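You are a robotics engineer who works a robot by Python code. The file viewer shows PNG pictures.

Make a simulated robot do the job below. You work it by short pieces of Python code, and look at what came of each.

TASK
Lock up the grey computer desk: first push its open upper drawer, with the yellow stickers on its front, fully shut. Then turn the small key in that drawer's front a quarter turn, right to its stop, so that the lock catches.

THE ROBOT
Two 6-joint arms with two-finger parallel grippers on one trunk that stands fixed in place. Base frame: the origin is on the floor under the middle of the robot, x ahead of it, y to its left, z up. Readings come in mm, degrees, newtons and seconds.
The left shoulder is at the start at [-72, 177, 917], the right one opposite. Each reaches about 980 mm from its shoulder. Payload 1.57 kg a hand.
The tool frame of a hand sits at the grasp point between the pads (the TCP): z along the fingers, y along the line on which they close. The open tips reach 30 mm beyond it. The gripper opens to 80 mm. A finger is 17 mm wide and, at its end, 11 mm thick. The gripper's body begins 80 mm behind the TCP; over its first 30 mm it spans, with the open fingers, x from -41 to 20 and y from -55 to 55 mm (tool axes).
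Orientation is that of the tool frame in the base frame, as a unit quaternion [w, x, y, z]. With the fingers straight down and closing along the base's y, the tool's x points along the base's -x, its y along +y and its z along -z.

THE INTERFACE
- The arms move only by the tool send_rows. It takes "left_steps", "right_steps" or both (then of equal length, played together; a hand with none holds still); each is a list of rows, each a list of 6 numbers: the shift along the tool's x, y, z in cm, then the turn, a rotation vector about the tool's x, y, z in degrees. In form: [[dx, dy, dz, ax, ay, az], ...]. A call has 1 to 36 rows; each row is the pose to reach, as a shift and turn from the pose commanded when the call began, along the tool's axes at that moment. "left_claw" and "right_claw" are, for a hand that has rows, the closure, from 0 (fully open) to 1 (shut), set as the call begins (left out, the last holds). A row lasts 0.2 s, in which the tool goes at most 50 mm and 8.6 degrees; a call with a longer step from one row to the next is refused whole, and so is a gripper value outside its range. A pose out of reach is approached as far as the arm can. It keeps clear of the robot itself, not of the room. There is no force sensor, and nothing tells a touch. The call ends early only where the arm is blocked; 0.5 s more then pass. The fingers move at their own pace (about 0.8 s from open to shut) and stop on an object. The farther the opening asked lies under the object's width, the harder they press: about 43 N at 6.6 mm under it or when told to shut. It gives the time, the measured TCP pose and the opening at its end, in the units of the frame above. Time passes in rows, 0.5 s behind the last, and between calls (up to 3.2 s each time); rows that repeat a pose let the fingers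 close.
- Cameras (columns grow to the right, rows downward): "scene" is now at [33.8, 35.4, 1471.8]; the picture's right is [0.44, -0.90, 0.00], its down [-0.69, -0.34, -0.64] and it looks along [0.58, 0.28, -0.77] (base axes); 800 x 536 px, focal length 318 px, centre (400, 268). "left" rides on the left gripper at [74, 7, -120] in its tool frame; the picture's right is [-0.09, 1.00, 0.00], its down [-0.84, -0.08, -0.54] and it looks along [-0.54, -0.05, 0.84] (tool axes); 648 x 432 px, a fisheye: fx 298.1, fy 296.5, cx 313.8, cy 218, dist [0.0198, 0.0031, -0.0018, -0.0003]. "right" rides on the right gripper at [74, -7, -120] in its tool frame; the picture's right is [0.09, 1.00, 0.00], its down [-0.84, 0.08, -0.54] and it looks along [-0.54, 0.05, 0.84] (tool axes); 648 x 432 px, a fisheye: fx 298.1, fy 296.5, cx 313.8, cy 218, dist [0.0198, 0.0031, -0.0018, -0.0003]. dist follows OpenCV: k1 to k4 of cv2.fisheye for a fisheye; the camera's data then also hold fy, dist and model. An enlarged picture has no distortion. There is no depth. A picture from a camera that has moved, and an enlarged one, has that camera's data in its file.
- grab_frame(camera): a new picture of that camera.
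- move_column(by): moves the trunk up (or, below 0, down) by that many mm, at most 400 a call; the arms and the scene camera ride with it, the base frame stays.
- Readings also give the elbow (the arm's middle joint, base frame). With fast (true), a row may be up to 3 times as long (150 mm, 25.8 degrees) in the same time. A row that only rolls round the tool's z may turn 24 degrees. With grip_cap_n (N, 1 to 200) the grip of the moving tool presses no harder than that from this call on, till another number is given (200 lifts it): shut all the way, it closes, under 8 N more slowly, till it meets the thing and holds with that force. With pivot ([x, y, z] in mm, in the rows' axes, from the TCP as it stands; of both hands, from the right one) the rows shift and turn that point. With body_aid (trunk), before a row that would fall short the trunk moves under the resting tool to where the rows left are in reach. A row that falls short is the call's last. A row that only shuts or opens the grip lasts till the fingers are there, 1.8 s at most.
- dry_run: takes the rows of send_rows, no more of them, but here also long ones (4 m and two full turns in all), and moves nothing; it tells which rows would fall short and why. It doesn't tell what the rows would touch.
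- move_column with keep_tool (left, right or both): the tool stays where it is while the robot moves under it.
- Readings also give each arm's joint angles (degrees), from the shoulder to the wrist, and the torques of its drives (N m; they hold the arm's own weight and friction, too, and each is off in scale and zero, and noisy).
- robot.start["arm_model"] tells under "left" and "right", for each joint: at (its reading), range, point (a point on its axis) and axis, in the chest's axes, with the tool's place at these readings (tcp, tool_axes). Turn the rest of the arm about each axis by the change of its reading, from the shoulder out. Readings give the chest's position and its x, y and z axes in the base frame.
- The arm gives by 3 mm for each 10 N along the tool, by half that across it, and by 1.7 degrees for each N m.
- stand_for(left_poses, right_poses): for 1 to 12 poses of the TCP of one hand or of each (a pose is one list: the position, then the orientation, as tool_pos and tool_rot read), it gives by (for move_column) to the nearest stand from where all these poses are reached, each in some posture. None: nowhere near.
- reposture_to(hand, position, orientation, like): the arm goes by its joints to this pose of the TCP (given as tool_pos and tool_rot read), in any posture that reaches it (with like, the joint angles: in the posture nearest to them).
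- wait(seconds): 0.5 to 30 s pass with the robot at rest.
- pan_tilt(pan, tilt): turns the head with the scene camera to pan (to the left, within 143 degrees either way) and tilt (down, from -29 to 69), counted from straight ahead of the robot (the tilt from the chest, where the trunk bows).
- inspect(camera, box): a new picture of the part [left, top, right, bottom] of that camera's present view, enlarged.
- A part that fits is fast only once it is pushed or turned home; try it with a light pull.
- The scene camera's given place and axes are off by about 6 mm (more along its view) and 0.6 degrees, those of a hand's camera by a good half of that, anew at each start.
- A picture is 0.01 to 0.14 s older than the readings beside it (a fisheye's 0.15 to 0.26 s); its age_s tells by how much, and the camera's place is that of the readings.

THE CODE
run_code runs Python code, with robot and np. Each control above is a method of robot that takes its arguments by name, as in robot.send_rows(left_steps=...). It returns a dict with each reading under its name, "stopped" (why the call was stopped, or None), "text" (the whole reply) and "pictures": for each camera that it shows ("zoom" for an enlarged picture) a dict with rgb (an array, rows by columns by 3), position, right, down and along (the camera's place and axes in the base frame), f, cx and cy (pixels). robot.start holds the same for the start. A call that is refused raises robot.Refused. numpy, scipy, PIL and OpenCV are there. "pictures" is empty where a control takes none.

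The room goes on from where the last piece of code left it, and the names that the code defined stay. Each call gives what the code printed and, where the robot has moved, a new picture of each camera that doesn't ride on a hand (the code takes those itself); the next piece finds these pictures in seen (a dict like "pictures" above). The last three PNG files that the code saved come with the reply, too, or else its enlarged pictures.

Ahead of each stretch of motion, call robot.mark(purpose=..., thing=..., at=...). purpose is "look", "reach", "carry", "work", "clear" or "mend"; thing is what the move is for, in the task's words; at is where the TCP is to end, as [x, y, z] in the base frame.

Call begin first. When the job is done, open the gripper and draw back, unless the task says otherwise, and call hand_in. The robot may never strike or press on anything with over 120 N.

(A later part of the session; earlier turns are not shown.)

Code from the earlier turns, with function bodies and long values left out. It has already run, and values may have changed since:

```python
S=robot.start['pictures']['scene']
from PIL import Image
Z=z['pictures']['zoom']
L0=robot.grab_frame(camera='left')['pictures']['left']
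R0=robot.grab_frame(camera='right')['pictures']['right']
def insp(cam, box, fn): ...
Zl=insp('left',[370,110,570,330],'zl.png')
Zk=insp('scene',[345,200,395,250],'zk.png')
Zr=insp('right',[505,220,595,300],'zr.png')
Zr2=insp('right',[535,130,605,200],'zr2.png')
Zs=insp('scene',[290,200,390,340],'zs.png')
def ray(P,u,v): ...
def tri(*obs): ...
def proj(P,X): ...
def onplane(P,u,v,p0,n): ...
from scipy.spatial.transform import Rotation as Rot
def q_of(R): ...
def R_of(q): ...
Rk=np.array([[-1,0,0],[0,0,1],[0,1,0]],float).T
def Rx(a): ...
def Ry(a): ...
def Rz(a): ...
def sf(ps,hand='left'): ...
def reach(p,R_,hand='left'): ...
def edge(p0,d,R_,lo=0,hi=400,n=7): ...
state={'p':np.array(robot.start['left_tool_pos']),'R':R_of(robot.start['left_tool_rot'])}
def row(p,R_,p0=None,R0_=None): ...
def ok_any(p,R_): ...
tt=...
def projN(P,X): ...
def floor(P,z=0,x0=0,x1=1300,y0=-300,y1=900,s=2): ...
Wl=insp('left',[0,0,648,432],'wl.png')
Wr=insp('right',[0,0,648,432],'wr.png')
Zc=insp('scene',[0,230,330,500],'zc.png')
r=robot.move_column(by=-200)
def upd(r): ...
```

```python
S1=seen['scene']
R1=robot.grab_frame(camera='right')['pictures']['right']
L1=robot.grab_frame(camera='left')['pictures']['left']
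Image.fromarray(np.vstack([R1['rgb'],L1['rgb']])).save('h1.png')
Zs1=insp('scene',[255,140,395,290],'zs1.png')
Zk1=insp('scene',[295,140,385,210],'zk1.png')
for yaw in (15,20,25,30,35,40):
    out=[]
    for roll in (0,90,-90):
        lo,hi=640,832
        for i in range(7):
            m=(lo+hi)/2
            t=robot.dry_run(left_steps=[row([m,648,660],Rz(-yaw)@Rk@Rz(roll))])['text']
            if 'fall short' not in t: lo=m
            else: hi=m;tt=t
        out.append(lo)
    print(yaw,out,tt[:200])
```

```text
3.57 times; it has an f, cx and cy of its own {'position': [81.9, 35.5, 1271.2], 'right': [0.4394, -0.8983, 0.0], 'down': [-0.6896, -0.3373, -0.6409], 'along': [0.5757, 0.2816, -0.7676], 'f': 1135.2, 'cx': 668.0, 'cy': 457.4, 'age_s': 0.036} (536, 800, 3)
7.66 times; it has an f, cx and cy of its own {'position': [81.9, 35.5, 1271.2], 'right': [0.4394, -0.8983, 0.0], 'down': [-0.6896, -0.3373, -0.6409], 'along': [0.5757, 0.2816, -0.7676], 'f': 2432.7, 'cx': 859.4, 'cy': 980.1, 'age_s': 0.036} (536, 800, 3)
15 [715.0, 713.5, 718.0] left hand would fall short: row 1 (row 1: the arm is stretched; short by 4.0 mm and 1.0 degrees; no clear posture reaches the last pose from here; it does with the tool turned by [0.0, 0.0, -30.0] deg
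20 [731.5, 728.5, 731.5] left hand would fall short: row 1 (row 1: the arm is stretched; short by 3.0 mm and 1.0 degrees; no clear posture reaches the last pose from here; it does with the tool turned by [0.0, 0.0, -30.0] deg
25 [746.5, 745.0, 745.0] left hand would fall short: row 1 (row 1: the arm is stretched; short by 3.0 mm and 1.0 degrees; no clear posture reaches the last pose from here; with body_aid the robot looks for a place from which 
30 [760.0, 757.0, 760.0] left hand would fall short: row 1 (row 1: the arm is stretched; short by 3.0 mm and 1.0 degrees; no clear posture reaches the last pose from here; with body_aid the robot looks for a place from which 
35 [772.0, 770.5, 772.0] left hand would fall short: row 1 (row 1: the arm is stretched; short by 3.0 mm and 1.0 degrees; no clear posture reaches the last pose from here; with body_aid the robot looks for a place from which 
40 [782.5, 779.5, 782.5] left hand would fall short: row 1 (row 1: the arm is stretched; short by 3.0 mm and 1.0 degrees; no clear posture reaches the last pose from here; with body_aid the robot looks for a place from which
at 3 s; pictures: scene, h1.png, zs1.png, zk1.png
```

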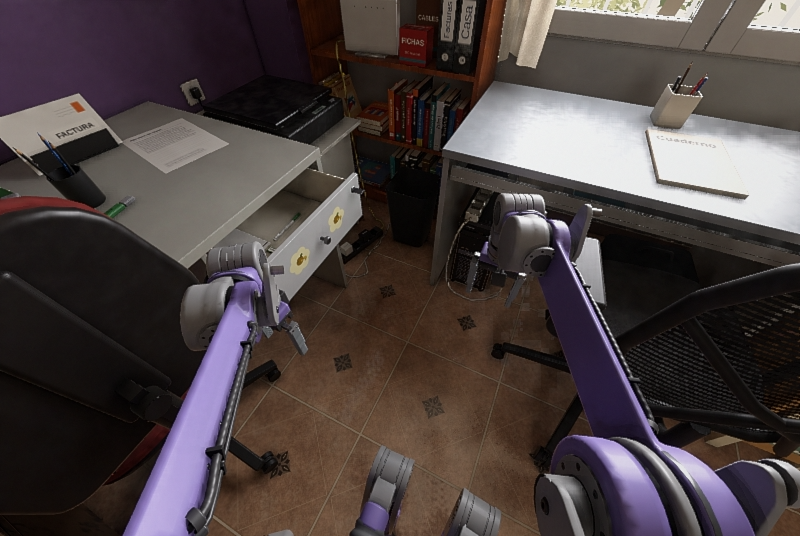

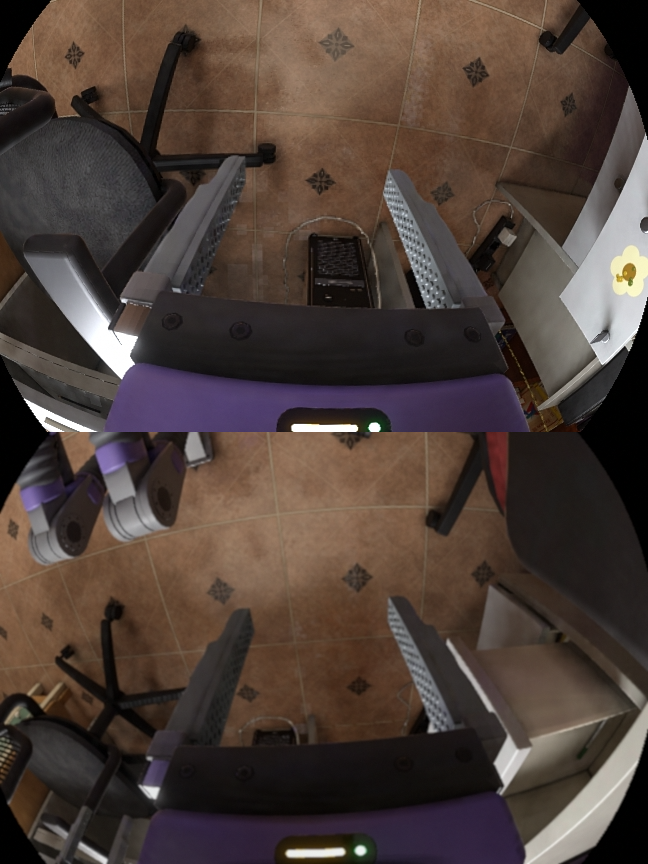

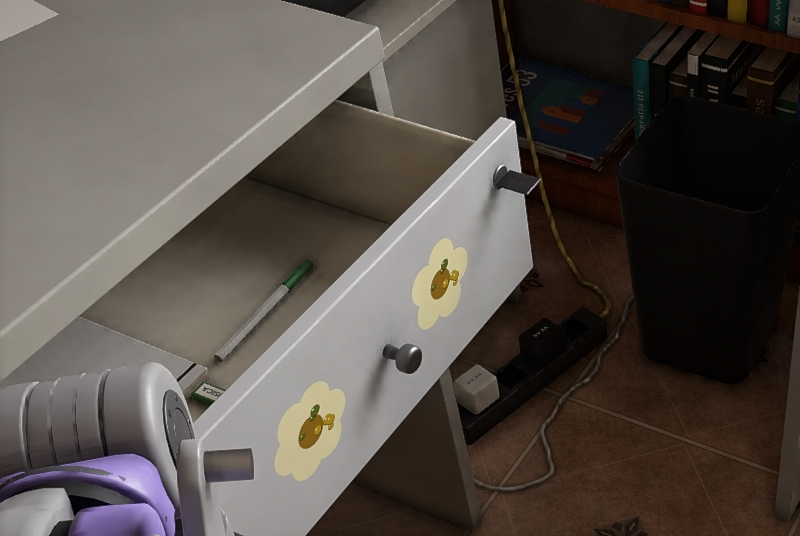

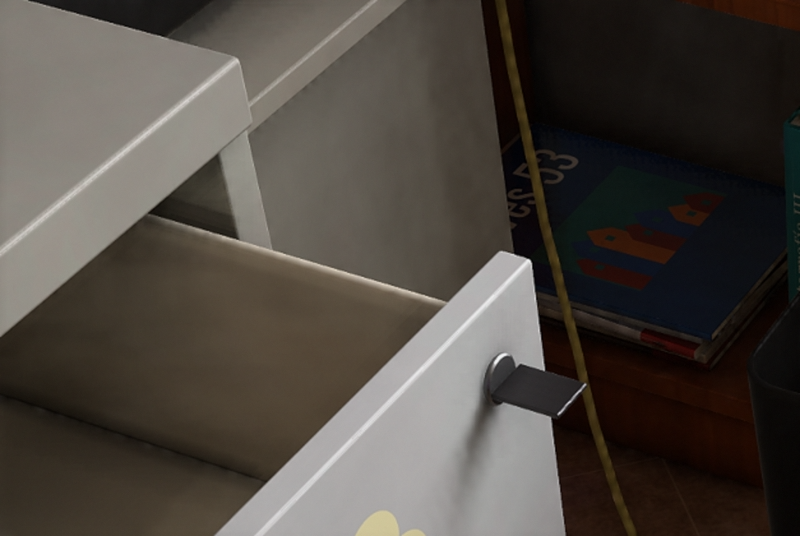

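```python
Zr3=insp('right',[555,280,625,360],'zr3.png')
Zr4=insp('right',[560,170,640,300],'zr4.png')
Zl3=insp('left',[430,130,620,370],'zl3.png')
```

```text
1.16 times; it has an f, cx and cy of its own {'position': [472.9, 28.7, 809.5], 'right': [-0.0921, 0.9958, 0.0003], 'down': [0.8376, 0.0774, 0.5408], 'along': [0.5385, 0.0501, -0.8412], 'f': 345.7, 'cx': -93.7, 'cy': -93.7, 'age_s': 0.221} (648, 648, 3)
2.56 times; it has an f, cx and cy of its own {'position': [472.9, 28.7, 809.5], 'right': [-0.0921, 0.9958, 0.0003], 'down': [0.8376, 0.0774, 0.5408], 'along': [0.5385, 0.0501, -0.8412], 'f': 762.5, 'cx': -809.6, 'cy': 244.1, 'age_s': 0.221} (648, 648, 3)
1.51 times; it has an f, cx and cy of its own {'position': [180.6, 393.2, 804.0], 'right': [0.0915, 0.9958, 0.0008], 'down': [0.8371, -0.0772, 0.5416], 'along': [0.5394, -0.0489, -0.8406], 'f': 451.6, 'cx': -185.8, 'cy': 224.0, 'age_s': 0.213} (648, 648, 3)
at 3 s; pictures: zr3.png, zr4.png, zl3.png
```

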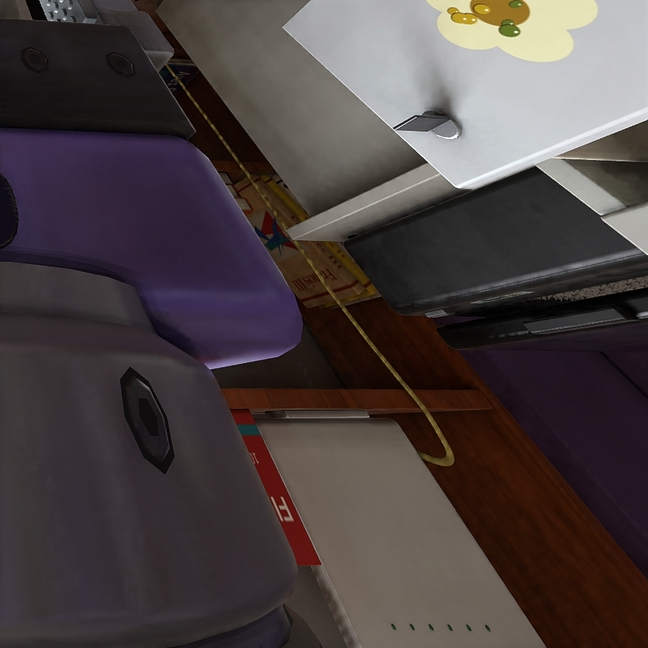

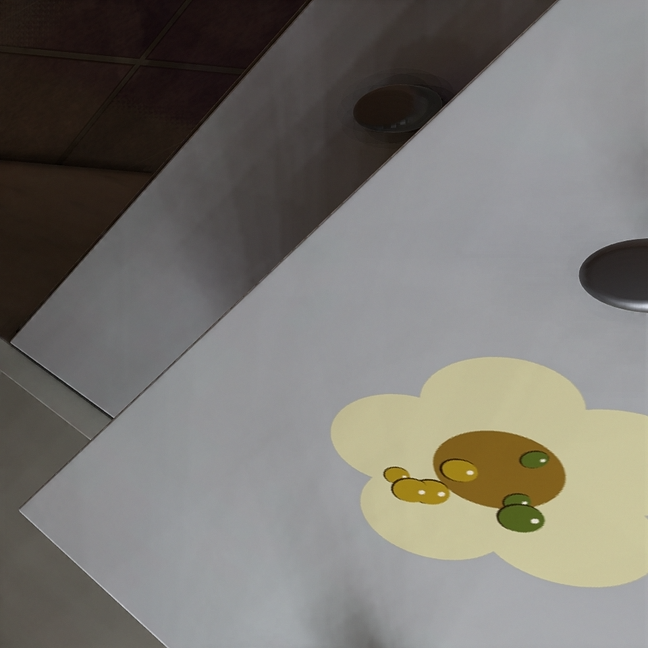

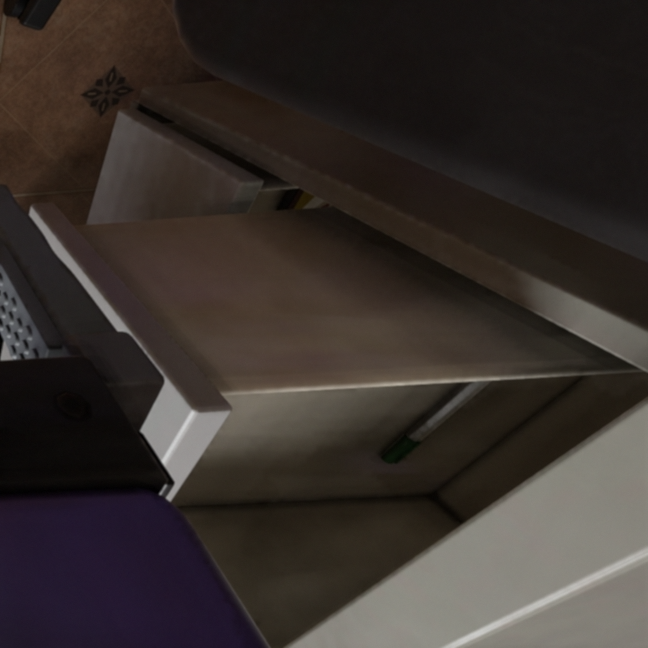

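```python
from scipy.optimize import least_squares
def motif(P,x,y):
    for it in range(3):
        im=floor(P,0,x-70,x+70,y-70,y+70,1).astype(float).mean(2)
        bg=np.median(im);w=np.clip(bg*0.8-im,0,None)
        I,J=np.mgrid[:im.shape[0],:im.shape[1]]
        w=w*(np.hypot(I-70,J-70)<55)
        w=np.minimum(w,0.15*bg)
        x=x+70-(w*I).sum()/w.sum();y=y+70-(w*J).sum()/w.sum()
        x=float(np.round(x,1));y=float(np.round(y,1))
    return x,y
mot={'m1':(865,488),'m2':(865,86),'m3':(462,488),'m4':(462,86)}
cams={'S':(S,'s'),'S1':(S1,'s'),'L0':(L0,'l'),'L1':(L1,'l'),'R0':(R0,'r'),'R1':(R1,'r')}
obs=[] # name, P, cam, u, v, sigma(rad)
for n,(P,c) in cams.items():
    for m,(x,y) in mot.items():
        if n=='L0' and m=='m2':continue
        if n=='L1' and m=='m2':continue
        xx,yy=motif(P,x,y);print(n,m,xx,yy)
        u,v=proj(P,[xx,yy,0]);obs.append((m,P,c,u,v,0.0015))
def add(n,*o,s=0.0012):
    for P,c,u,v in o: obs.append((n,P,c,u,v,s))
add('ftf',(Zk,'s',396,156),(Zr,'r',283,404),(Zk1,'s',530,261),(Zr3,'r',457,187))
add('ftfb',(Zk,'s',361,144),(Zr,'r',310,406),(Zk1,'s',501,251),(Zr3,'r',473,190))
add('fbf',(Zk,'s',431,488),(Zr,'r',47,188),(Zs1,'s',533,267),(Zr3,'r',283,27),(Zr4,'r',19,511))
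add('ktf',(Zk,'s',462,301),(Zr,'r',180,308),(Zk1,'s',586,384),(Zr3,'r',394,128))
add('ktn',(Zk,'s',431,343),(Zr,'r',208,272),(Zk1,'s',557,417),(Zr3,'r',418,115))
add('kbn',(Zk,'s',353,319),(Zr,'r',272,276),(Zk1,'s',494,397),(Zr3,'r',450,117))
add('kbf',(Zk,'s',385,276),(Zr,'r',245,313),(Zk1,'s',521,364),(Zr3,'r',426,130))
add('knob',(Zs,'s',424,278),(Zr2,'r',261,350),(Zs1,'s',410,359),s=0.003)
add('stf',(Zs,'s',448,206),(Zr2,'r',192,552),(Zs1,'s',441,284),(Zr4,'r',499,469),s=0.002)
add('stn',(Zs,'s',340,349),(Zr2,'r',559,60),(Zs1,'s',311,431),s=0.002)
add('dc',(Z,'s',390,38),(Zr,'r',643,529),(Zk1,'s',238,59))
add('dcb',(Z,'s',393,59),(Zr,'r',570,473),(Zk1,'s',251,122),(Zr3,'r',602,217))
add('ftn',(Zl,'l',164,259),(Zl3,'l',195,411),s=0.002)
add('fbn',(Zl,'l',85,165),(Zl3,'l',30,206),(R0,'r',579,51),s=0.002)
def corr(P,e):
    A=np.array([P['right'],P['down'],P['along']],float).T
    A2=A@Rot.from_rotvec(e[3:],degrees=True).as_matrix()
    Q=dict(P);Q['position']=np.array(P['position'])+A@e[:3];Q['right'],Q['down'],Q['along']=A2.T
    return Q
def BA(obs,extra=None):
    names=sorted(set(o[0] for o in obs));ci={'s':0,'l':1,'r':2}
    X0=np.array([tri(*[(o[1],o[3],o[4]) for o in obs if o[0]==n])[0] for n in names])
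    loc=[]
    for n,P,c,u,v,s in obs:
        o,d=ray(P,u,v);A=np.array([P['right'],P['down'],P['along']],float).T
        loc.append((names.index(n),ci[c],o,A,A.T@d,s))
    sig=np.array([[4,4,7,.4,.4,.4],[2,2,4,.22,.22,.22],[2,2,4,.22,.22,.22]])
    def f(x):
        E=x[:18].reshape(3,6);X=x[18:].reshape(-1,3);r=list((E/sig).ravel())
        RR=[Rot.from_rotvec(e[3:],degrees=True).as_matrix() for e in E]
        for i,c,o,A,dl,s in loc:
            d=A@RR[c]@dl;w=X[i]-o-A@E[c,:3];dist=np.linalg.norm(w)
            r+=list(np.cross(d,w/dist)/np.hypot(s,0.4/dist))
        for i,n in enumerate(names):
            if n[0]=='m' and n[1].isdigit(): r.append(X[i,2]/1.0)
        if extra: r+=extra(dict(zip(names,X)))
        return np.array(r)
    s=least_squares(f,np.r_[np.zeros(18),X0.ravel()],loss='soft_l1',f_scale=2)
    C=np.linalg.inv(s.jac.T@s.jac);sd=np.sqrt(np.diag(C))[18:].reshape(-1,3)
    E=s.x[:18].reshape(3,6);X=dict(zip(names,s.x[18:].reshape(-1,3)))
    print('cost',s.cost,len(s.fun));print(np.array2string(E,precision=2))
    for n,d in zip(names,sd):print(n,X[n],d)
    return {'s':E[0],'l':E[1],'r':E[2]},X
E,X=BA(obs)
```

```text
S m1 875.8 495.0
S m2 878.4 89.2
S m3 471.9 490.2
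S m4 482.1 95.8
S1 m1 870.9 495.4
S1 m2 877.6 91.1
S1 m3 471.3 493.0
S1 m4 481.0 96.7
L0 m1 861.7 487.0
L0 m3 464.0 498.5
L0 m4 473.6 71.1
L1 m1 861.8 489.0
L1 m3 467.7 499.1
L1 m4 467.1 87.6
R0 m1 859.2 482.3
R0 m2 859.6 85.4
R0 m3 458.6 488.7
R0 m4 458.9 86.5
R1 m1 860.9 486.1
R1 m2 858.3 85.1
R1 m3 459.7 488.6
R1 m4 455.2 89.0
cost 70.589733193022 241
[[-3.66  2.97 -4.32 -0.09 -0.    0.27]
 [ 0.14 -0.86 -0.31 -0.08  0.21  0.06]
 [-0.8   1.88  1.99 -0.37  0.38  0.05]]
dc [814.7 685.4 736.7] [3.6 4.  3.5]
dcb [816.8 688.  705.5] [3.2 3.3 3.2]
fbf [793.  534.9 531.2] [3.  3.2 3. ]
fbn [355.5 531.7 530.9] [2.5 2.5 2.9]
ftf [794.1 536.6 694.6] [2.9 2.9 3. ]
ftfb [793.8 549.4 695.8] [2.9 3.  3. ]
ftn [355.8 532.9 692. ] [2.7 2.2 2.9]
kbf [770.3 531.2 660.5] [2.8 3.  3. ]
kbn [746.8 529.9 660.4] [2.8 2.9 2.9]
knob [572.8 513.2 611. ] [3.4 4.9 5.1]
ktf [771.  500.7 659.5] [2.8 2.9 2.9]
ktn [747.4 500.2 659.8] [2.7 2.8 2.9]
m1 [866.5 493.5  -0.3] [3.4 3.4 1. ]
m2 [867.7  91.6  -0. ] [3.1 3.  1. ]
m3 [465.9 498.5  -0.8] [2.8 3.  1.1]
m4 [467.7  92.8   1.3] [2.7 2.5 1.3]
stf [652.7 534.3 620.4] [2.8 3.4 3.1]
stn [472.  535.3 614.6] [2.7 3.6 3.8]
at 3 s; pictures: none, as the robot has not moved
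```

```python
from scipy.spatial.transform import Slerp
YAW=28
Rp=Rz(-YAW)@Rk
a_=Rp[:,2]
def ease(n,k=0.3):
    t=(np.arange(n)+0.5)/n
    v=np.minimum(1,np.minimum(t,1-t)/k); v=np.sin(v*np.pi/2)
    return np.cumsum(v)/v.sum()
def path(p1,R1_,n,p0=None,R0_=None,k=0.3):
    p0=state['p'] if p0 is None else p0;R0_=state['R'] if R0_ is None else R0_
    sl=Slerp([0,1],Rot.from_matrix([R0_,R1_]))
    return [(p0+(np.array(p1,float)-p0)*s,sl(min(s,1)).as_matrix()) for s in ease(n,k)]
def rows(ps): return [row(p,R_) for p,R_ in ps]
def go(ps,**kw):
    r=robot.send_rows(left_steps=rows(ps),**kw)
    state['p'],state['R']=np.array(ps[-1][0],float),ps[-1][1];state['r']=r
    print(r['text'])
    print('cmd',state['p'],'err',np.array(r['left_tool_pos'])-state['p'],'rot err',Rot.from_matrix(state['R'].T@R_of(r['left_tool_rot'])).as_rotvec(degrees=True))
    return r
state['R']=np.diag([-1.,1,-1])
tip=np.array([612,503,655.]);pre=tip-30*a_
ps=path(pre,Rp,15)
d=robot.dry_run(left_steps=rows(ps));print(d['text'])
print(robot.dry_run(left_steps=rows(ps+path(pre+[0,190,0],Rp,8,pre,Rp)))['text'])
if 'fall short' not in d['text']:
    robot.mark(purpose='reach',thing='front of the open upper drawer',at=pre.tolist())
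    r=go(ps,left_claw=0.68)
    L2=robot.grab_frame(camera='left')['pictures']['left'];Image.fromarray(L2['rgb']).save('l2.png')
```

```text
every row is in reach
every row is in reach
clock: 6.2
left_tool_pos: [596.0, 478.1, 655.9]
left_tool_rot: [0.171, 0.172, 0.686, 0.686]
left_grip_width: 25.6
left_joint angles: [11.0, 38.0, 0.0, 128.7, -98.1, 52.0, 17.5]
left_joint torques: [1.23, -24.16, -0.14, -4.51, -0.81, 0.44, 0.06]
left_elbow: [211.9, 218.3, 931.0]
right_tool_pos: [547.9, 35.5, 689.8]
right_tool_rot: [0.0, 0.0, 1.0, 0.0]
right_grip_width: 80.2
right_joint angles: [-21.4, 28.6, 0.0, 84.8, -5.2, 77.0, 22.0]
right_joint torques: [-1.77, -19.72, 0.09, -11.05, 0.04, 0.15, -0.09]
right_elbow: [162.9, -117.6, 976.3]
left joints allow a turn about the tool's z of: [190.0, -150.0]
trunk travel left (down, up): [0.0, 328.0]
chest position: [-84.7, 0.9, 727.5]
chest axes: [[0.9702, 0.0, -0.2424], [0.0, 1.0, -0.0001], [0.2424, 0.0001, 0.9702]]
head pan, tilt: [26.1, 50.1]
cmd [597.9 476.5 655. ] err [-1.9  1.6  0.9] rot err [ 0.  -0.1  0.1]
at 6 s; pictures: scene, l2.png
```

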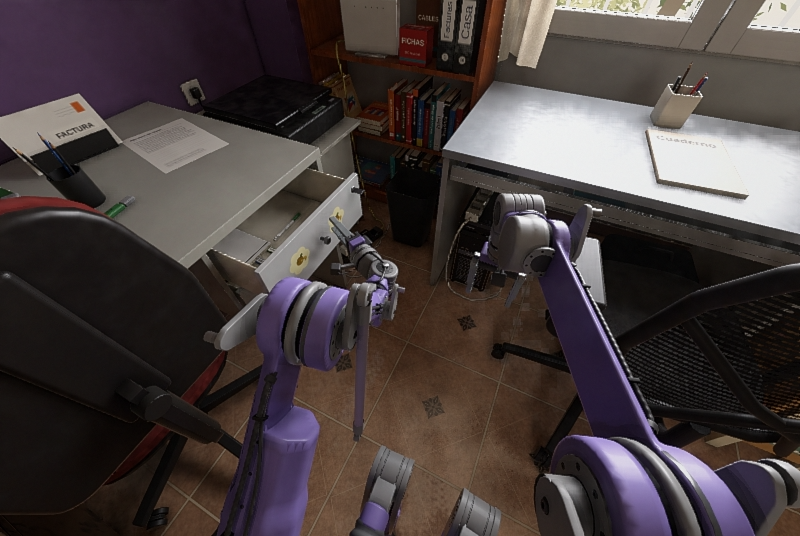

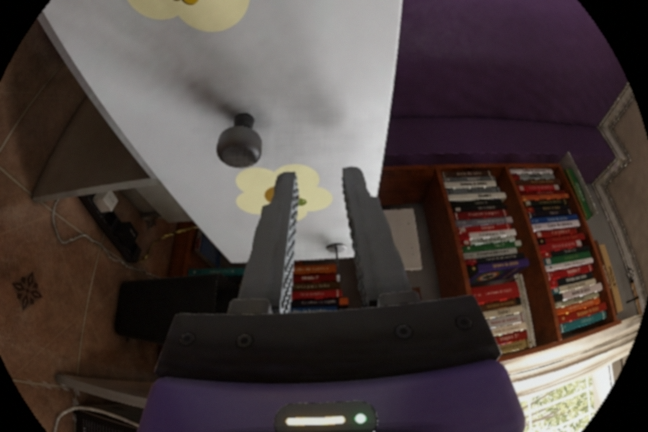

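```python
S2=seen['scene']
Zl4=insp('left',[295,215,375,295],'zl4.png')
Zl5=insp('left',[200,100,400,280],'zl5.png')
Zs2=insp('scene',[190,150,380,310],'zs2.png')
```

```text
7.78 times; it has an f, cx and cy of its own {'position': [475.5, 406.1, 662.7], 'right': [0.083, -0.0407, 0.9957], 'down': [0.4858, -0.8707, -0.0761], 'along': [0.8701, 0.49, -0.0525], 'f': 2320.7, 'cx': 151.7, 'cy': 23.7, 'age_s': 0.211} (648, 648, 3)
2.95 times; it has an f, cx and cy of its own {'position': [475.5, 406.1, 662.7], 'right': [0.083, -0.0407, 0.9957], 'down': [0.4858, -0.8707, -0.0761], 'along': [0.8701, 0.49, -0.0525], 'f': 880.6, 'cx': 372.0, 'cy': 419.8, 'age_s': 0.211} (648, 648, 3)
3.35 times; it has an f, cx and cy of its own {'position': [82.0, 35.5, 1271.1], 'right': [0.4395, -0.8983, 0.0], 'down': [-0.6896, -0.3374, -0.6408], 'along': [0.5756, 0.2816, -0.7677], 'f': 1064.3, 'cx': 785.2, 'cy': 395.3, 'age_s': 0.034} (536, 800, 3)
at 6 s; pictures: zl4.png, zl5.png, zs2.png
```

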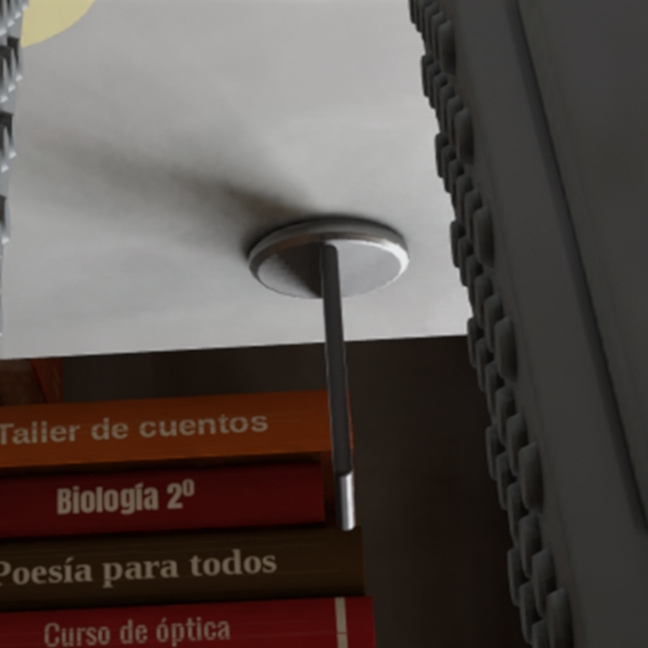

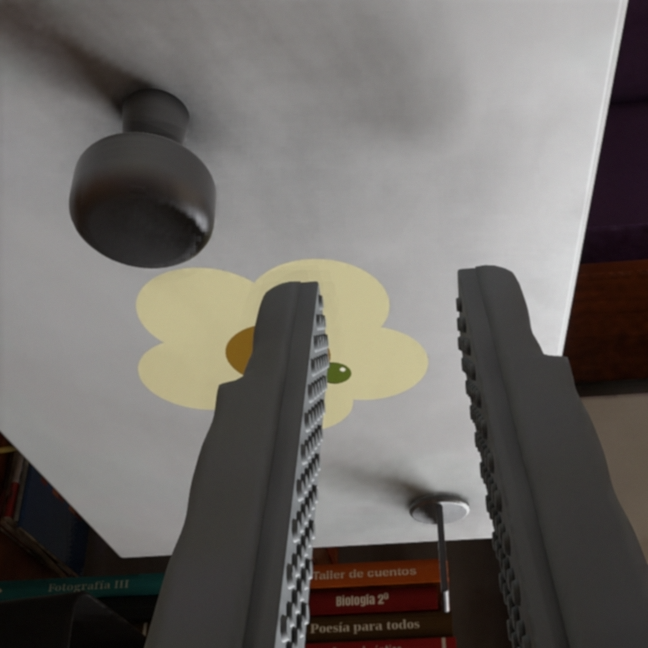

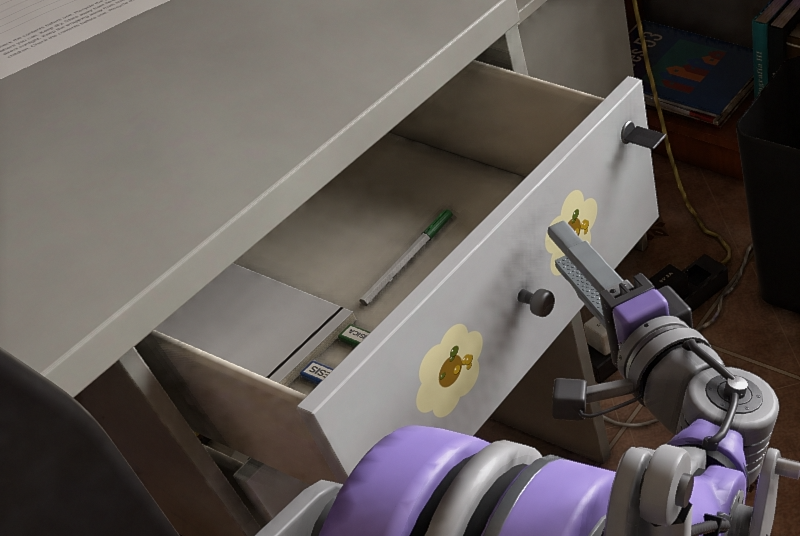

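```python
obs=[o for o in obs if not (o[0]=='m4' and o[2] in 'ls') and not (o[0]=='m3' and o[2]=='l')]
add('ktn',(Zl4,'l',345,474));add('ktf',(Zl4,'l',349,527));add('kbn',(Zl4,'l',328,244))
add('fbf',(Zl5,'l',120,557))
add('ftn',(Zs2,'s',312,413),s=0.002)
add('knob',(Zl5,'l',141,222),(Zs2,'s',543,302),s=0.005)
add('fbf',(Zs2,'s',659,219));add('ftf',(Zs2,'s',640,81))
E,X=BA(obs)
# side panel foot and desk edge
for P,u,v in ((Zs1,481,521),(Zs2,609,456)):
    print(onplane(corr(P,E['s']),u,v,[0,0,0],[0,0,1]))
for u,v in ((45,372),(250,212),(500,10)):
    print(onplane(corr(Zs2,E['s']),u,v,X['dc'],[0,0,1]))
```

```text
cost 35.965685535574096 250
[[ -0.14   1.06  -5.14  -0.12   0.09   0.34]
 [ -3.46  -1.3  -12.42  -0.3    0.08   0.04]
 [ -4.34   3.55  -3.75  -0.33   0.11   0.14]]
dc [815.  678.1 740.7] [3.7 3.3 2.8]
dcb [817.2 681.  709.4] [3.2 2.6 2.4]
fbf [793.6 529.5 535.2] [3.  1.5 2.2]
fbn [354.6 531.3 532.3] [2.7 2.2 2.3]
ftf [794.1 530.4 698.8] [2.9 1.9 2.2]
ftfb [793.7 542.7 700.2] [3.  2.1 2.2]
ftn [349.9 529.6 701.9] [2.9 2.4 2.1]
kbf [770.2 524.6 665. ] [2.9 2.1 2.3]
kbn [746.6 523.3 665.1] [2.7 1.2 2. ]
knob [573.7 504.7 616.4] [3.1 2.5 2.6]
ktf [769.7 492.5 665.1] [2.7 1.2 1.9]
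ktn [746.7 492.4 664.9] [2.7 1.2 1.9]
m1 [869.9 488.5  -0.1] [3.4 2.3 1. ]
m2 [869.2  84.7   0. ] [3.2 1.9 1. ]
m3 [466.3 490.8   0.1] [3.  2.3 1. ]
m4 [462.8  87.2   0. ] [3.2 2.  1. ]
stf [652.8 527.6 625.3] [2.9 2.7 2.5]
stn [472.5 528.2 620.6] [2.8 3.1 3.3]
[814.2 682.4   0. ]
[811.8 682.4   0. ]
[282.2 680.8 740.7]
[464.3 674.7 740.7]
[783.3 671.2 740.7]
at 6 s; pictures: none, as the robot has not moved
```

```python
for n,P,c,u,v,s in obs:
    o,d=ray(corr(P,E[c]),u,v);w=X[n]-o;e=np.linalg.norm(np.cross(d,w))
    if e>1.5: print(n,c,u,v,round(e,1))
p1=state['p']+[0,163,0]
robot.mark(purpose='work',thing='open upper drawer: push it shut',at=(state['p']+[0,177,0]).tolist())
r=go(path(p1,Rp,12,k=0.35))
L3=robot.grab_frame(camera='left')['pictures']['left'];Image.fromarray(L3['rgb']).save('l3.png')
Zl6=insp('left',[200,100,420,300],'zl6.png')
Zs3=insp('scene',[190,135,350,310],'zs3.png')
```

```text
m1 s 392.2035005624276 305.8609805747163 2.7
m2 s 462.88310921878565 334.788496345659 1.6
m3 s 354.5576512783856 370.6545898494938 1.9
m1 s 386.4646521404125 291.5280936293342 4.5
m2 s 465.68402846064527 322.19004073618936 2.6
m1 l 352.6923761521614 222.8908269173464 2.2
m1 r 422.66901707033196 168.9863209585338 3.1
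m4 r 332.1734277478787 44.638997753119014 3.2
m1 r 442.4558470388598 194.3940439805002 1.5
m2 r 320.5973219661398 181.38999186908842 1.6
m4 r 337.89316776233574 43.27168880778777 2.0
fbf s 431 488 1.8
knob r 261 350 1.6
knob s 410 359 2.6
stn s 340 349 1.6
knob s 543 302 3.0
fbf s 659 219 3.2
clock: 8.9
left_tool_pos: [594.7, 638.9, 655.7]
left_tool_rot: [0.171, 0.172, 0.686, 0.686]
left_grip_width: 25.5
left_joint angles: [26.2, 45.0, 0.0, 122.7, -100.7, 37.0, 21.0]
left_joint torques: [4.56, -24.8, 0.04, -5.87, -0.5, 0.68, 0.03]
left_elbow: [213.8, 283.9, 903.1]
right_tool_pos: [547.6, 35.2, 690.1]
right_tool_rot: [0.0, 0.0, 1.0, 0.0]
right_grip_width: 80.2
right_joint angles: [-21.4, 28.6, 0.0, 84.8, -5.2, 77.0, 22.0]
right_joint torques: [-1.55, -19.85, 0.41, -10.53, -0.04, 0.2, -0.21]
right_elbow: [162.9, -117.6, 976.3]
left joints allow a turn about the tool's z of: [190.0, -150.0]
trunk travel left (down, up): [0.0, 328.0]
chest position: [-84.9, 0.8, 727.5]
chest axes: [[0.9702, 0.0, -0.2422], [0.0, 1.0, 0.0], [0.2422, 0.0, 0.9702]]
head pan, tilt: [26.1, 50.1]
cmd [597.9 639.5 655. ] err [-3.2 -0.6  0.7] rot err [ 0.  -0.1  0.1]
2.67 times; it has an f, cx and cy of its own {'position': [473.3, 568.1, 663.1], 'right': [0.0826, -0.0408, 0.9958], 'down': [0.4844, -0.8715, -0.0758], 'along': [0.8709, 0.4887, -0.0522], 'f': 795.6, 'cx': 336.1, 'cy': 380.7, 'age_s': 0.215} (648, 648, 3)
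3.06 times; it has an f, cx and cy of its own {'position': [81.6, 35.4, 1271.2], 'right': [0.4395, -0.8983, 0.0], 'down': [-0.6894, -0.3373, -0.641], 'along': [0.5758, 0.2817, -0.7675], 'f': 973.1, 'cx': 798.2, 'cy': 407.4, 'age_s': 0.038} (536, 800, 3)
at 9 s; pictures: scene, l3.png, zl6.png, zs3.png
```

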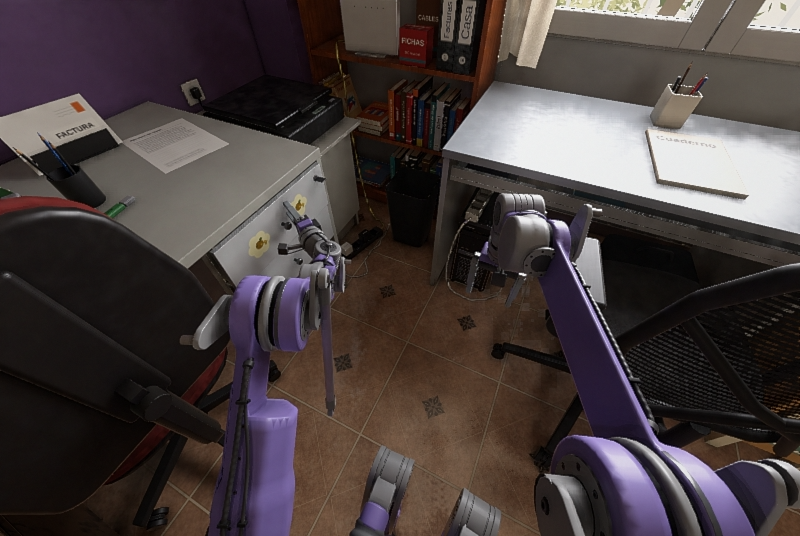

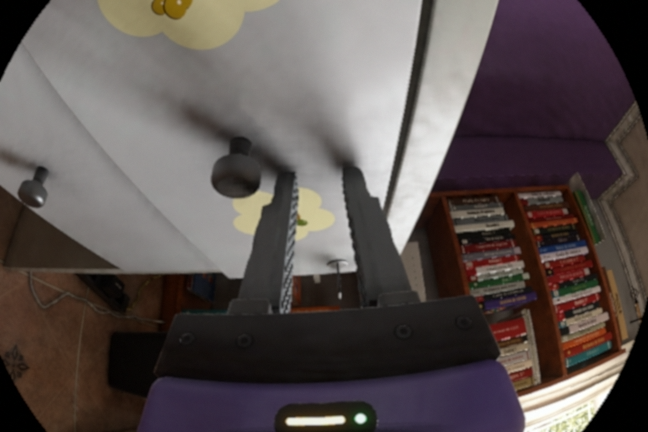

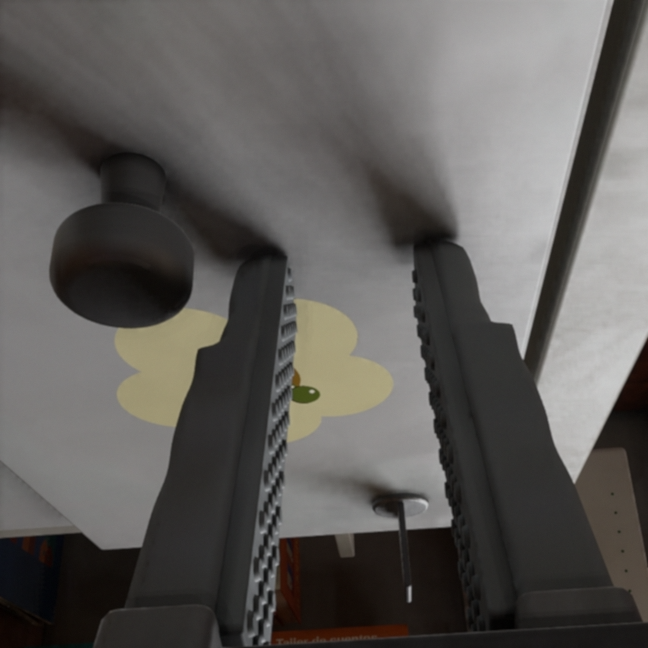

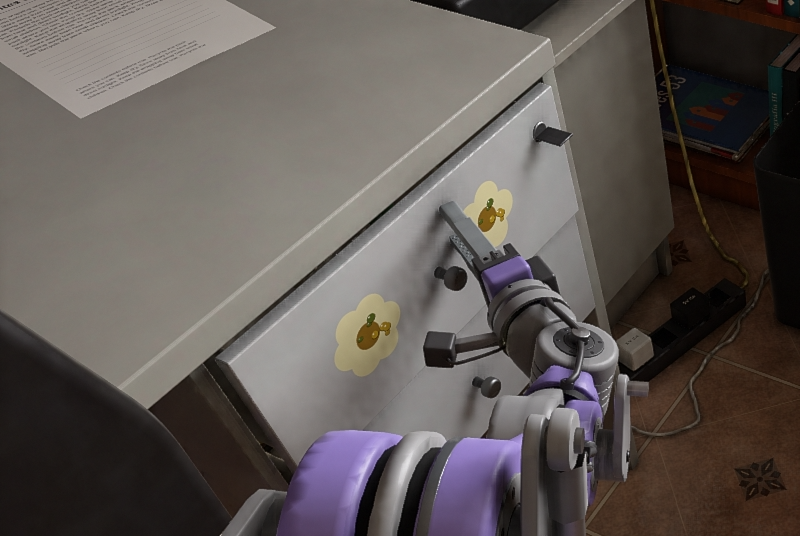

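```python
Zs4=insp('scene',[295,145,345,225],'zs4.png')
Zs5=insp('scene',[190,235,260,300],'zs5.png')
Zl7=insp('left',[150,210,290,310],'zl7.png')
```

```text
6.70 times; it has an f, cx and cy of its own {'position': [81.6, 35.4, 1271.2], 'right': [0.4395, -0.8983, 0.0], 'down': [-0.6894, -0.3373, -0.641], 'along': [0.5758, 0.2817, -0.7675], 'f': 2128.6, 'cx': 936.0, 'cy': 824.1, 'age_s': 0.038} (536, 800, 3)
8.25 times; it has an f, cx and cy of its own {'position': [81.6, 35.4, 1271.2], 'right': [0.4395, -0.8983, 0.0], 'down': [-0.6894, -0.3373, -0.641], 'along': [0.5758, 0.2817, -0.7675], 'f': 2619.8, 'cx': 1843.1, 'cy': 272.1, 'age_s': 0.038} (536, 800, 3)
3.96 times; it has an f, cx and cy of its own {'position': [473.3, 568.1, 663.1], 'right': [0.0826, -0.0408, 0.9958], 'down': [0.4844, -0.8715, -0.0758], 'along': [0.8709, 0.4887, -0.0522], 'f': 1179.2, 'cx': 742.1, 'cy': 131.8, 'age_s': 0.215} (648, 648, 3)
at 9 s; pictures: zs4.png, zs5.png, zl7.png
```

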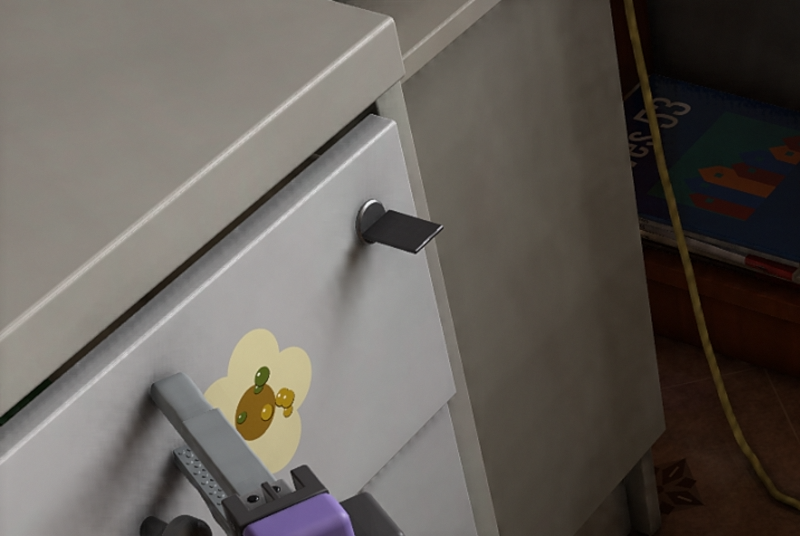

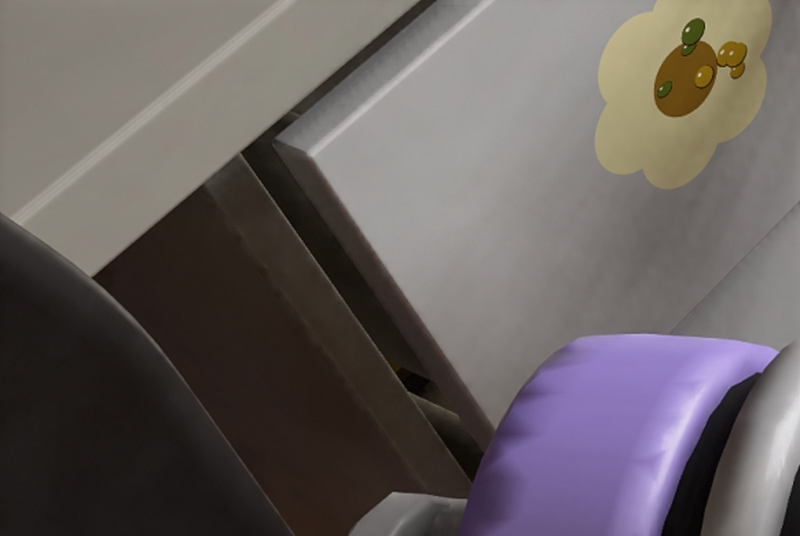

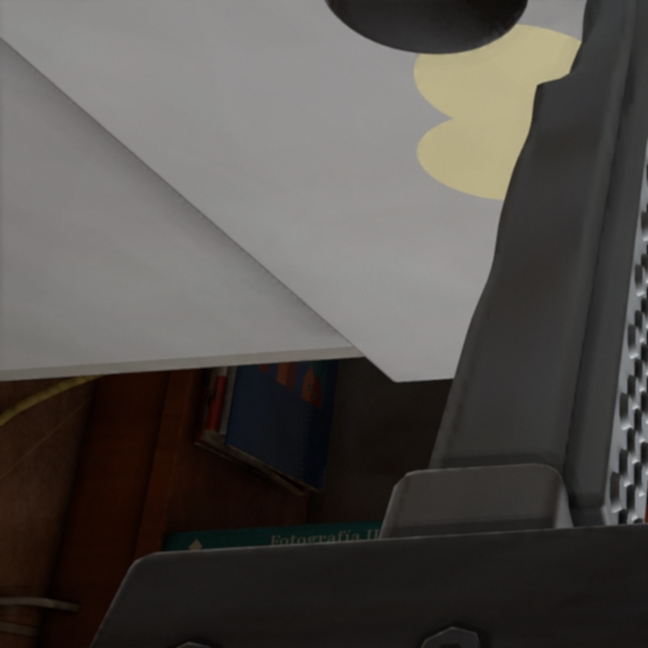

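```python
for e in (E['l'],E['l']*np.array([1,1,0.3,1,1,1]),np.zeros(6)):
    Q=corr(Zl7,e)
    print('upper',onplane(Q,396,381,[794,0,0],[1,0,0]),'lower',onplane(Q,352,346,[794,0,0],[1,0,0]),onplane(Q,2,369,[794,0,0],[1,0,0]),'panel',onplane(Q,364,357,[815,0,0],[1,0,0]),onplane(Q,2,380,[815,0,0],[1,0,0]))
Q=corr(Zs4,E['s'])
print('scene upper',onplane(Q,396,122,[794,0,0],[1,0,0]),onplane(Q,455,392,[794,0,0],[1,0,0]),'lower',onplane(Q,447,404,[794,0,0],[1,0,0]),onplane(Q,477,534,[794,0,0],[1,0,0]),'panel in',onplane(Q,376,100,[797,0,0],[1,0,0]),'panel out',onplane(Q,402,82,[815,0,0],[1,0,0]),onplane(Q,498,534,[815,0,0],[1,0,0]))
print('key', onplane(Q,442,226,[0,0,665],[0,0,1]),onplane(Q,417,253,[0,0,665],[0,0,1]))
Q=corr(Zs5,E['s'])
print('near', onplane(Q,312,156,[353,0,0],[1,0,0]),onplane(Q,275,143,[353,0,0],[1,0,0]), onplane(Q,241,153,[350,0,0],[1,0,0]),onplane(Q,472,482,[350,0,0],[1,0,0]))
```

```text
upper [794.  672.3 534.7] lower [794.  684.1 519.9] [794.  684.4 410.1] panel [815.  687.8 515.4] [815.  688.3 395.3]
upper [794.  674.  537.1] lower [794.  685.6 522.7] [794.  685.9 415.4] panel [815.  689.3 518.1] [815.  689.9 400.6]
upper [794.  675.1 541.3] lower [794.  686.5 527. ] [794.  686.7 420.8] panel [815.  690.4 522.3] [815.  690.9 405.9]
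scene upper [794.  671.8 699. ] [794.  672.3 534.1] lower [794.  679.9 523.2] [794.  679.4 427.4] panel in [797.  683.9 706. ] panel out [815.  681.1 706.5] [815.  682.2 408.9]
key [770.6 636.5 665. ] [747.  634.9 665. ]
near [353.  675.7 696.5] [353.  692.  694.6] [350.  708.9 685.1] [350.  708.7 511.7]
at 9 s; pictures: none, as the robot has not moved
```

```python
p1=state['p']+[0,17,0]
r=go(path(p1,Rp,4,k=0.4))
L4=robot.grab_frame(camera='left')['pictures']['left'];Image.fromarray(L4['rgb']).save('l4.png')
Zl8=insp('left',[150,210,290,310],'zl8.png')
Zs6=insp('scene',[295,145,345,225],'zs6.png')
```

```text
clock: 9.8
left_tool_pos: [595.2, 647.0, 654.6]
left_tool_rot: [0.172, 0.172, 0.686, 0.686]
left_grip_width: 25.3
left_joint angles: [26.9, 45.8, 0.0, 122.3, -101.1, 36.1, 21.5]
left_joint torques: [16.99, -21.36, 0.01, -6.88, -0.21, 1.35, 0.04]
left_elbow: [216.3, 289.0, 899.8]
right_tool_pos: [547.7, 34.9, 689.0]
right_tool_rot: [0.0, 0.0, 1.0, 0.001]
right_grip_width: 80.2
right_joint angles: [-21.4, 28.6, 0.0, 84.8, -5.2, 77.0, 22.0]
right_joint torques: [-1.52, -19.98, 0.06, -11.46, 0.02, 0.2, -0.05]
right_elbow: [162.9, -117.6, 976.3]
left joints allow a turn about the tool's z of: [190.0, -150.0]
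trunk travel left (down, up): [0.0, 328.0]
chest position: [-85.6, -1.1, 727.2]
chest axes: [[0.9703, 0.0003, -0.2418], [0.0001, 1.0, 0.0014], [0.2418, -0.0014, 0.9703]]
head pan, tilt: [26.1, 50.1]
cmd [597.9 656.5 655. ] err [-2.7 -9.5 -0.4] rot err [-0.  -0.2  0. ]
3.96 times; it has an f, cx and cy of its own {'position': [473.1, 575.4, 663.3], 'right': [0.0791, -0.043, 0.9959], 'down': [0.4803, -0.8739, -0.0759], 'along': [0.8736, 0.4844, -0.0484], 'f': 1179.2, 'cx': 742.1, 'cy': 131.8, 'age_s': 0.228} (648, 648, 3)
6.70 times; it has an f, cx and cy of its own {'position': [81.2, 33.7, 1271.2], 'right': [0.4394, -0.8983, -0.001], 'down': [-0.6892, -0.3364, -0.6417], 'along': [0.5761, 0.2827, -0.7669], 'f': 2128.6, 'cx': 936.0, 'cy': 824.1, 'age_s': 0.05} (536, 800, 3)
at 10 s; pictures: scene, l4.png, zl8.png, zs6.png
```

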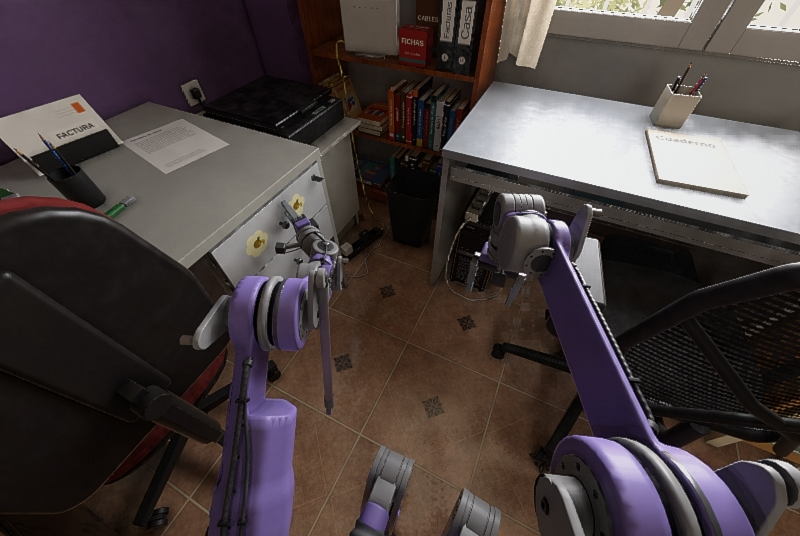

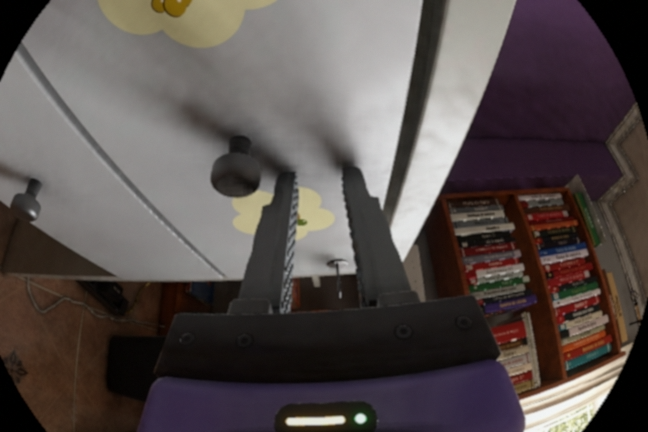

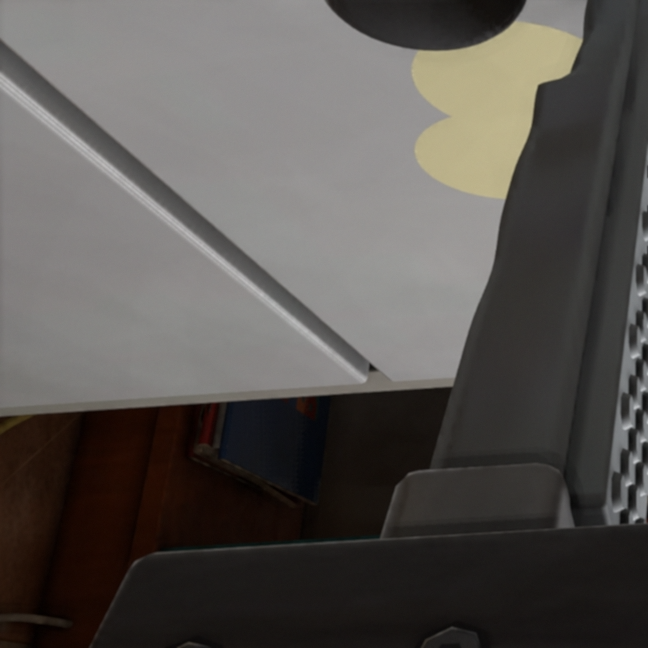

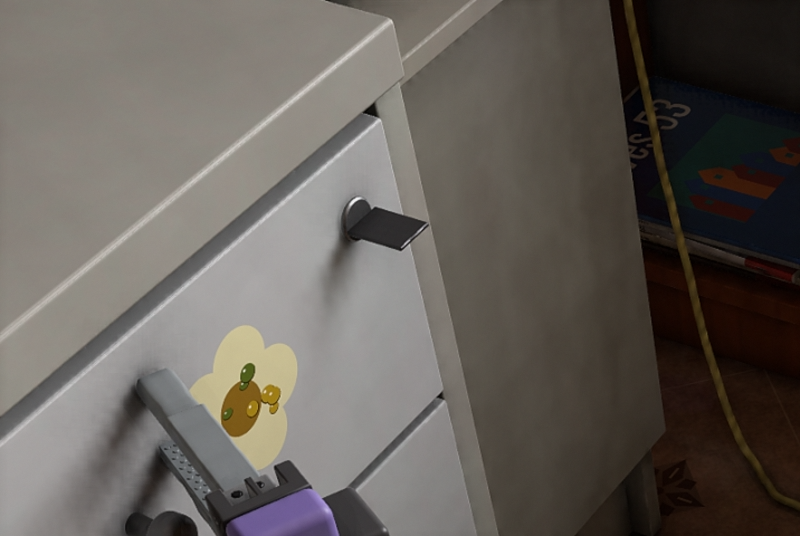

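```python
Q=corr(Zs6,E['s'])
print('key scene', onplane(Q,427,223,[0,0,665],[0,0,1]),onplane(Q,402,250,[0,0,665],[0,0,1]))
YAW=30
Rg=Rz(-YAW)@Rk; a_=Rg[:,2]
G=np.array([758,654,664.])
grasp=G-20.7*a_
pre=grasp-24*a_
print(grasp,pre)
def bez(pts,R1_,n,k=0.3):
    pts=[np.array(p,float) for p in pts]
    from math import comb
    m=len(pts)-1
    f=lambda t:sum(comb(m,i)*t**i*(1-t)**(m-i)*p for i,p in enumerate(pts))
    ts=np.linspace(0,1,200);C=np.array([f(t) for t in ts]);L=np.r_[0,np.cumsum(np.linalg.norm(np.diff(C,axis=0),axis=1))];L/=L[-1]
    sl=Slerp([0,1],Rot.from_matrix([state['R'],R1_]))
    return [(f(np.interp(s,L,ts)),sl(min(s,1)).as_matrix()) for s in ease(n,k)]
p0=state['p']
ps=bez([p0,p0+[-2,-45,2],[650,608,664],pre],Rg,11)
for p,_ in ps: print(p)
chk=ps+[(grasp,Rg),(grasp+[0,3,0],Rg)]+[(grasp+[0,3,0],Rg@Rz(a)) for a in (20,40,60,80,98)]
d=robot.dry_run(left_steps=rows(chk));print(d['text'])
print('margin',robot.dry_run(left_steps=rows([(grasp+[8,3,0],Rg)]))['text'])
```

```text
key scene [770.6 644.7 665. ] [747.  642.9 665. ]
[747.6 636.1 664. ] [735.6 615.3 664. ]
[597.9 652.1 655.2]
[600.2 640.1 656.1]
[610.5 626.4 657.8]
[627.2 618.1 659.7]
[645.4 614.2 661.1]
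[664.1 612.6 662.3]
[682.8 612.4 663.1]
[701.6 612.9 663.6]
[719.  614.  663.9]
[731.2 614.9 664. ]
[735.6 615.3 664. ]
every row is in reach
margin every row is in reach
at 10 s; pictures: scene
```

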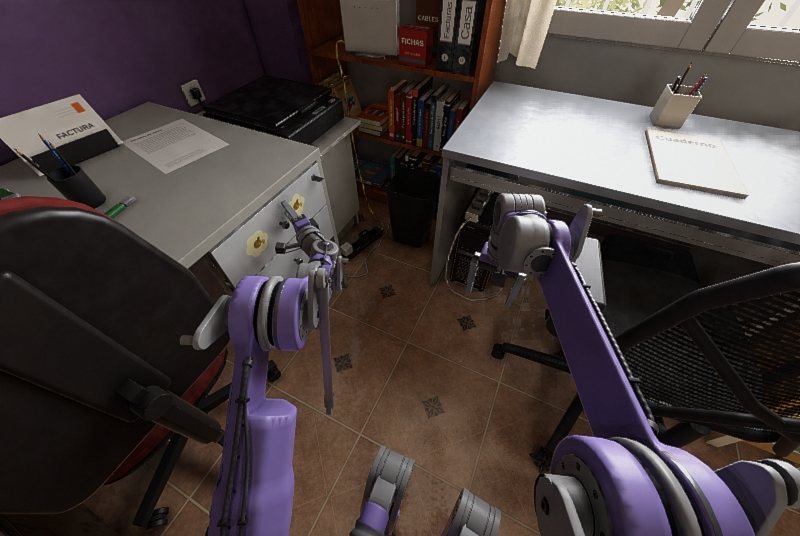

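```python
robot.mark(purpose='reach',thing='small key in the drawer front',at=grasp.tolist())
r=go(ps)
L5=robot.grab_frame(camera='left')['pictures']['left'];Image.fromarray(L5['rgb']).save('l5.png')
Zl9=insp('left',[260,110,380,230],'zl9.png')
Zs7=insp('scene',[295,155,355,215],'zs7.png')
```

```text
clock: 12.4
left_tool_pos: [735.9, 614.5, 664.2]
left_tool_rot: [0.182, 0.181, 0.685, 0.682]
left_grip_width: 25.4
left_joint angles: [20.1, 63.0, 0.0, 97.8, -100.1, 41.4, 19.9]
left_joint torques: [3.04, -30.17, -0.02, -6.49, -0.71, 0.33, 0.07]
left_elbow: [260.8, 279.4, 799.6]
right_tool_pos: [547.5, 36.1, 688.9]
right_tool_rot: [0.0, 0.0, 1.0, 0.0]
right_grip_width: 80.2
right_joint angles: [-21.4, 28.6, 0.0, 84.8, -5.2, 77.0, 22.0]
right_joint torques: [-2.26, -19.83, 0.37, -11.44, 0.0, 0.12, -0.2]
right_elbow: [162.9, -117.6, 976.3]
left joints allow a turn about the tool's z of: [190.0, -150.0]
trunk travel left (down, up): [0.0, 328.0]
chest position: [-85.1, -0.9, 726.5]
chest axes: [[0.9702, 0.0, -0.2423], [0.0, 1.0, -0.0001], [0.2423, 0.0, 0.9702]]
head pan, tilt: [26.1, 50.1]
cmd [735.6 615.3 664. ] err [ 0.2 -0.8  0.2] rot err [ 0.2  0.3 -0.1]
5.08 times; it has an f, cx and cy of its own {'position': [612.7, 545.8, 670.3], 'right': [0.0822, -0.0409, 0.9958], 'down': [0.4617, -0.8839, -0.0744], 'along': [0.8832, 0.4659, -0.0538], 'f': 1515.6, 'cx': 289.6, 'cy': 585.5, 'age_s': 0.232} (648, 648, 3)
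8.93 times; it has an f, cx and cy of its own {'position': [81.8, 35.5, 1271.1], 'right': [0.4394, -0.8983, 0.0], 'down': [-0.6895, -0.3373, -0.6409], 'along': [0.5757, 0.2816, -0.7676], 'f': 2838.1, 'cx': 1070.0, 'cy': 1009.5, 'age_s': 0.021} (536, 800, 3)
at 12 s; pictures: scene, l5.png, zl9.png, zs7.png
```

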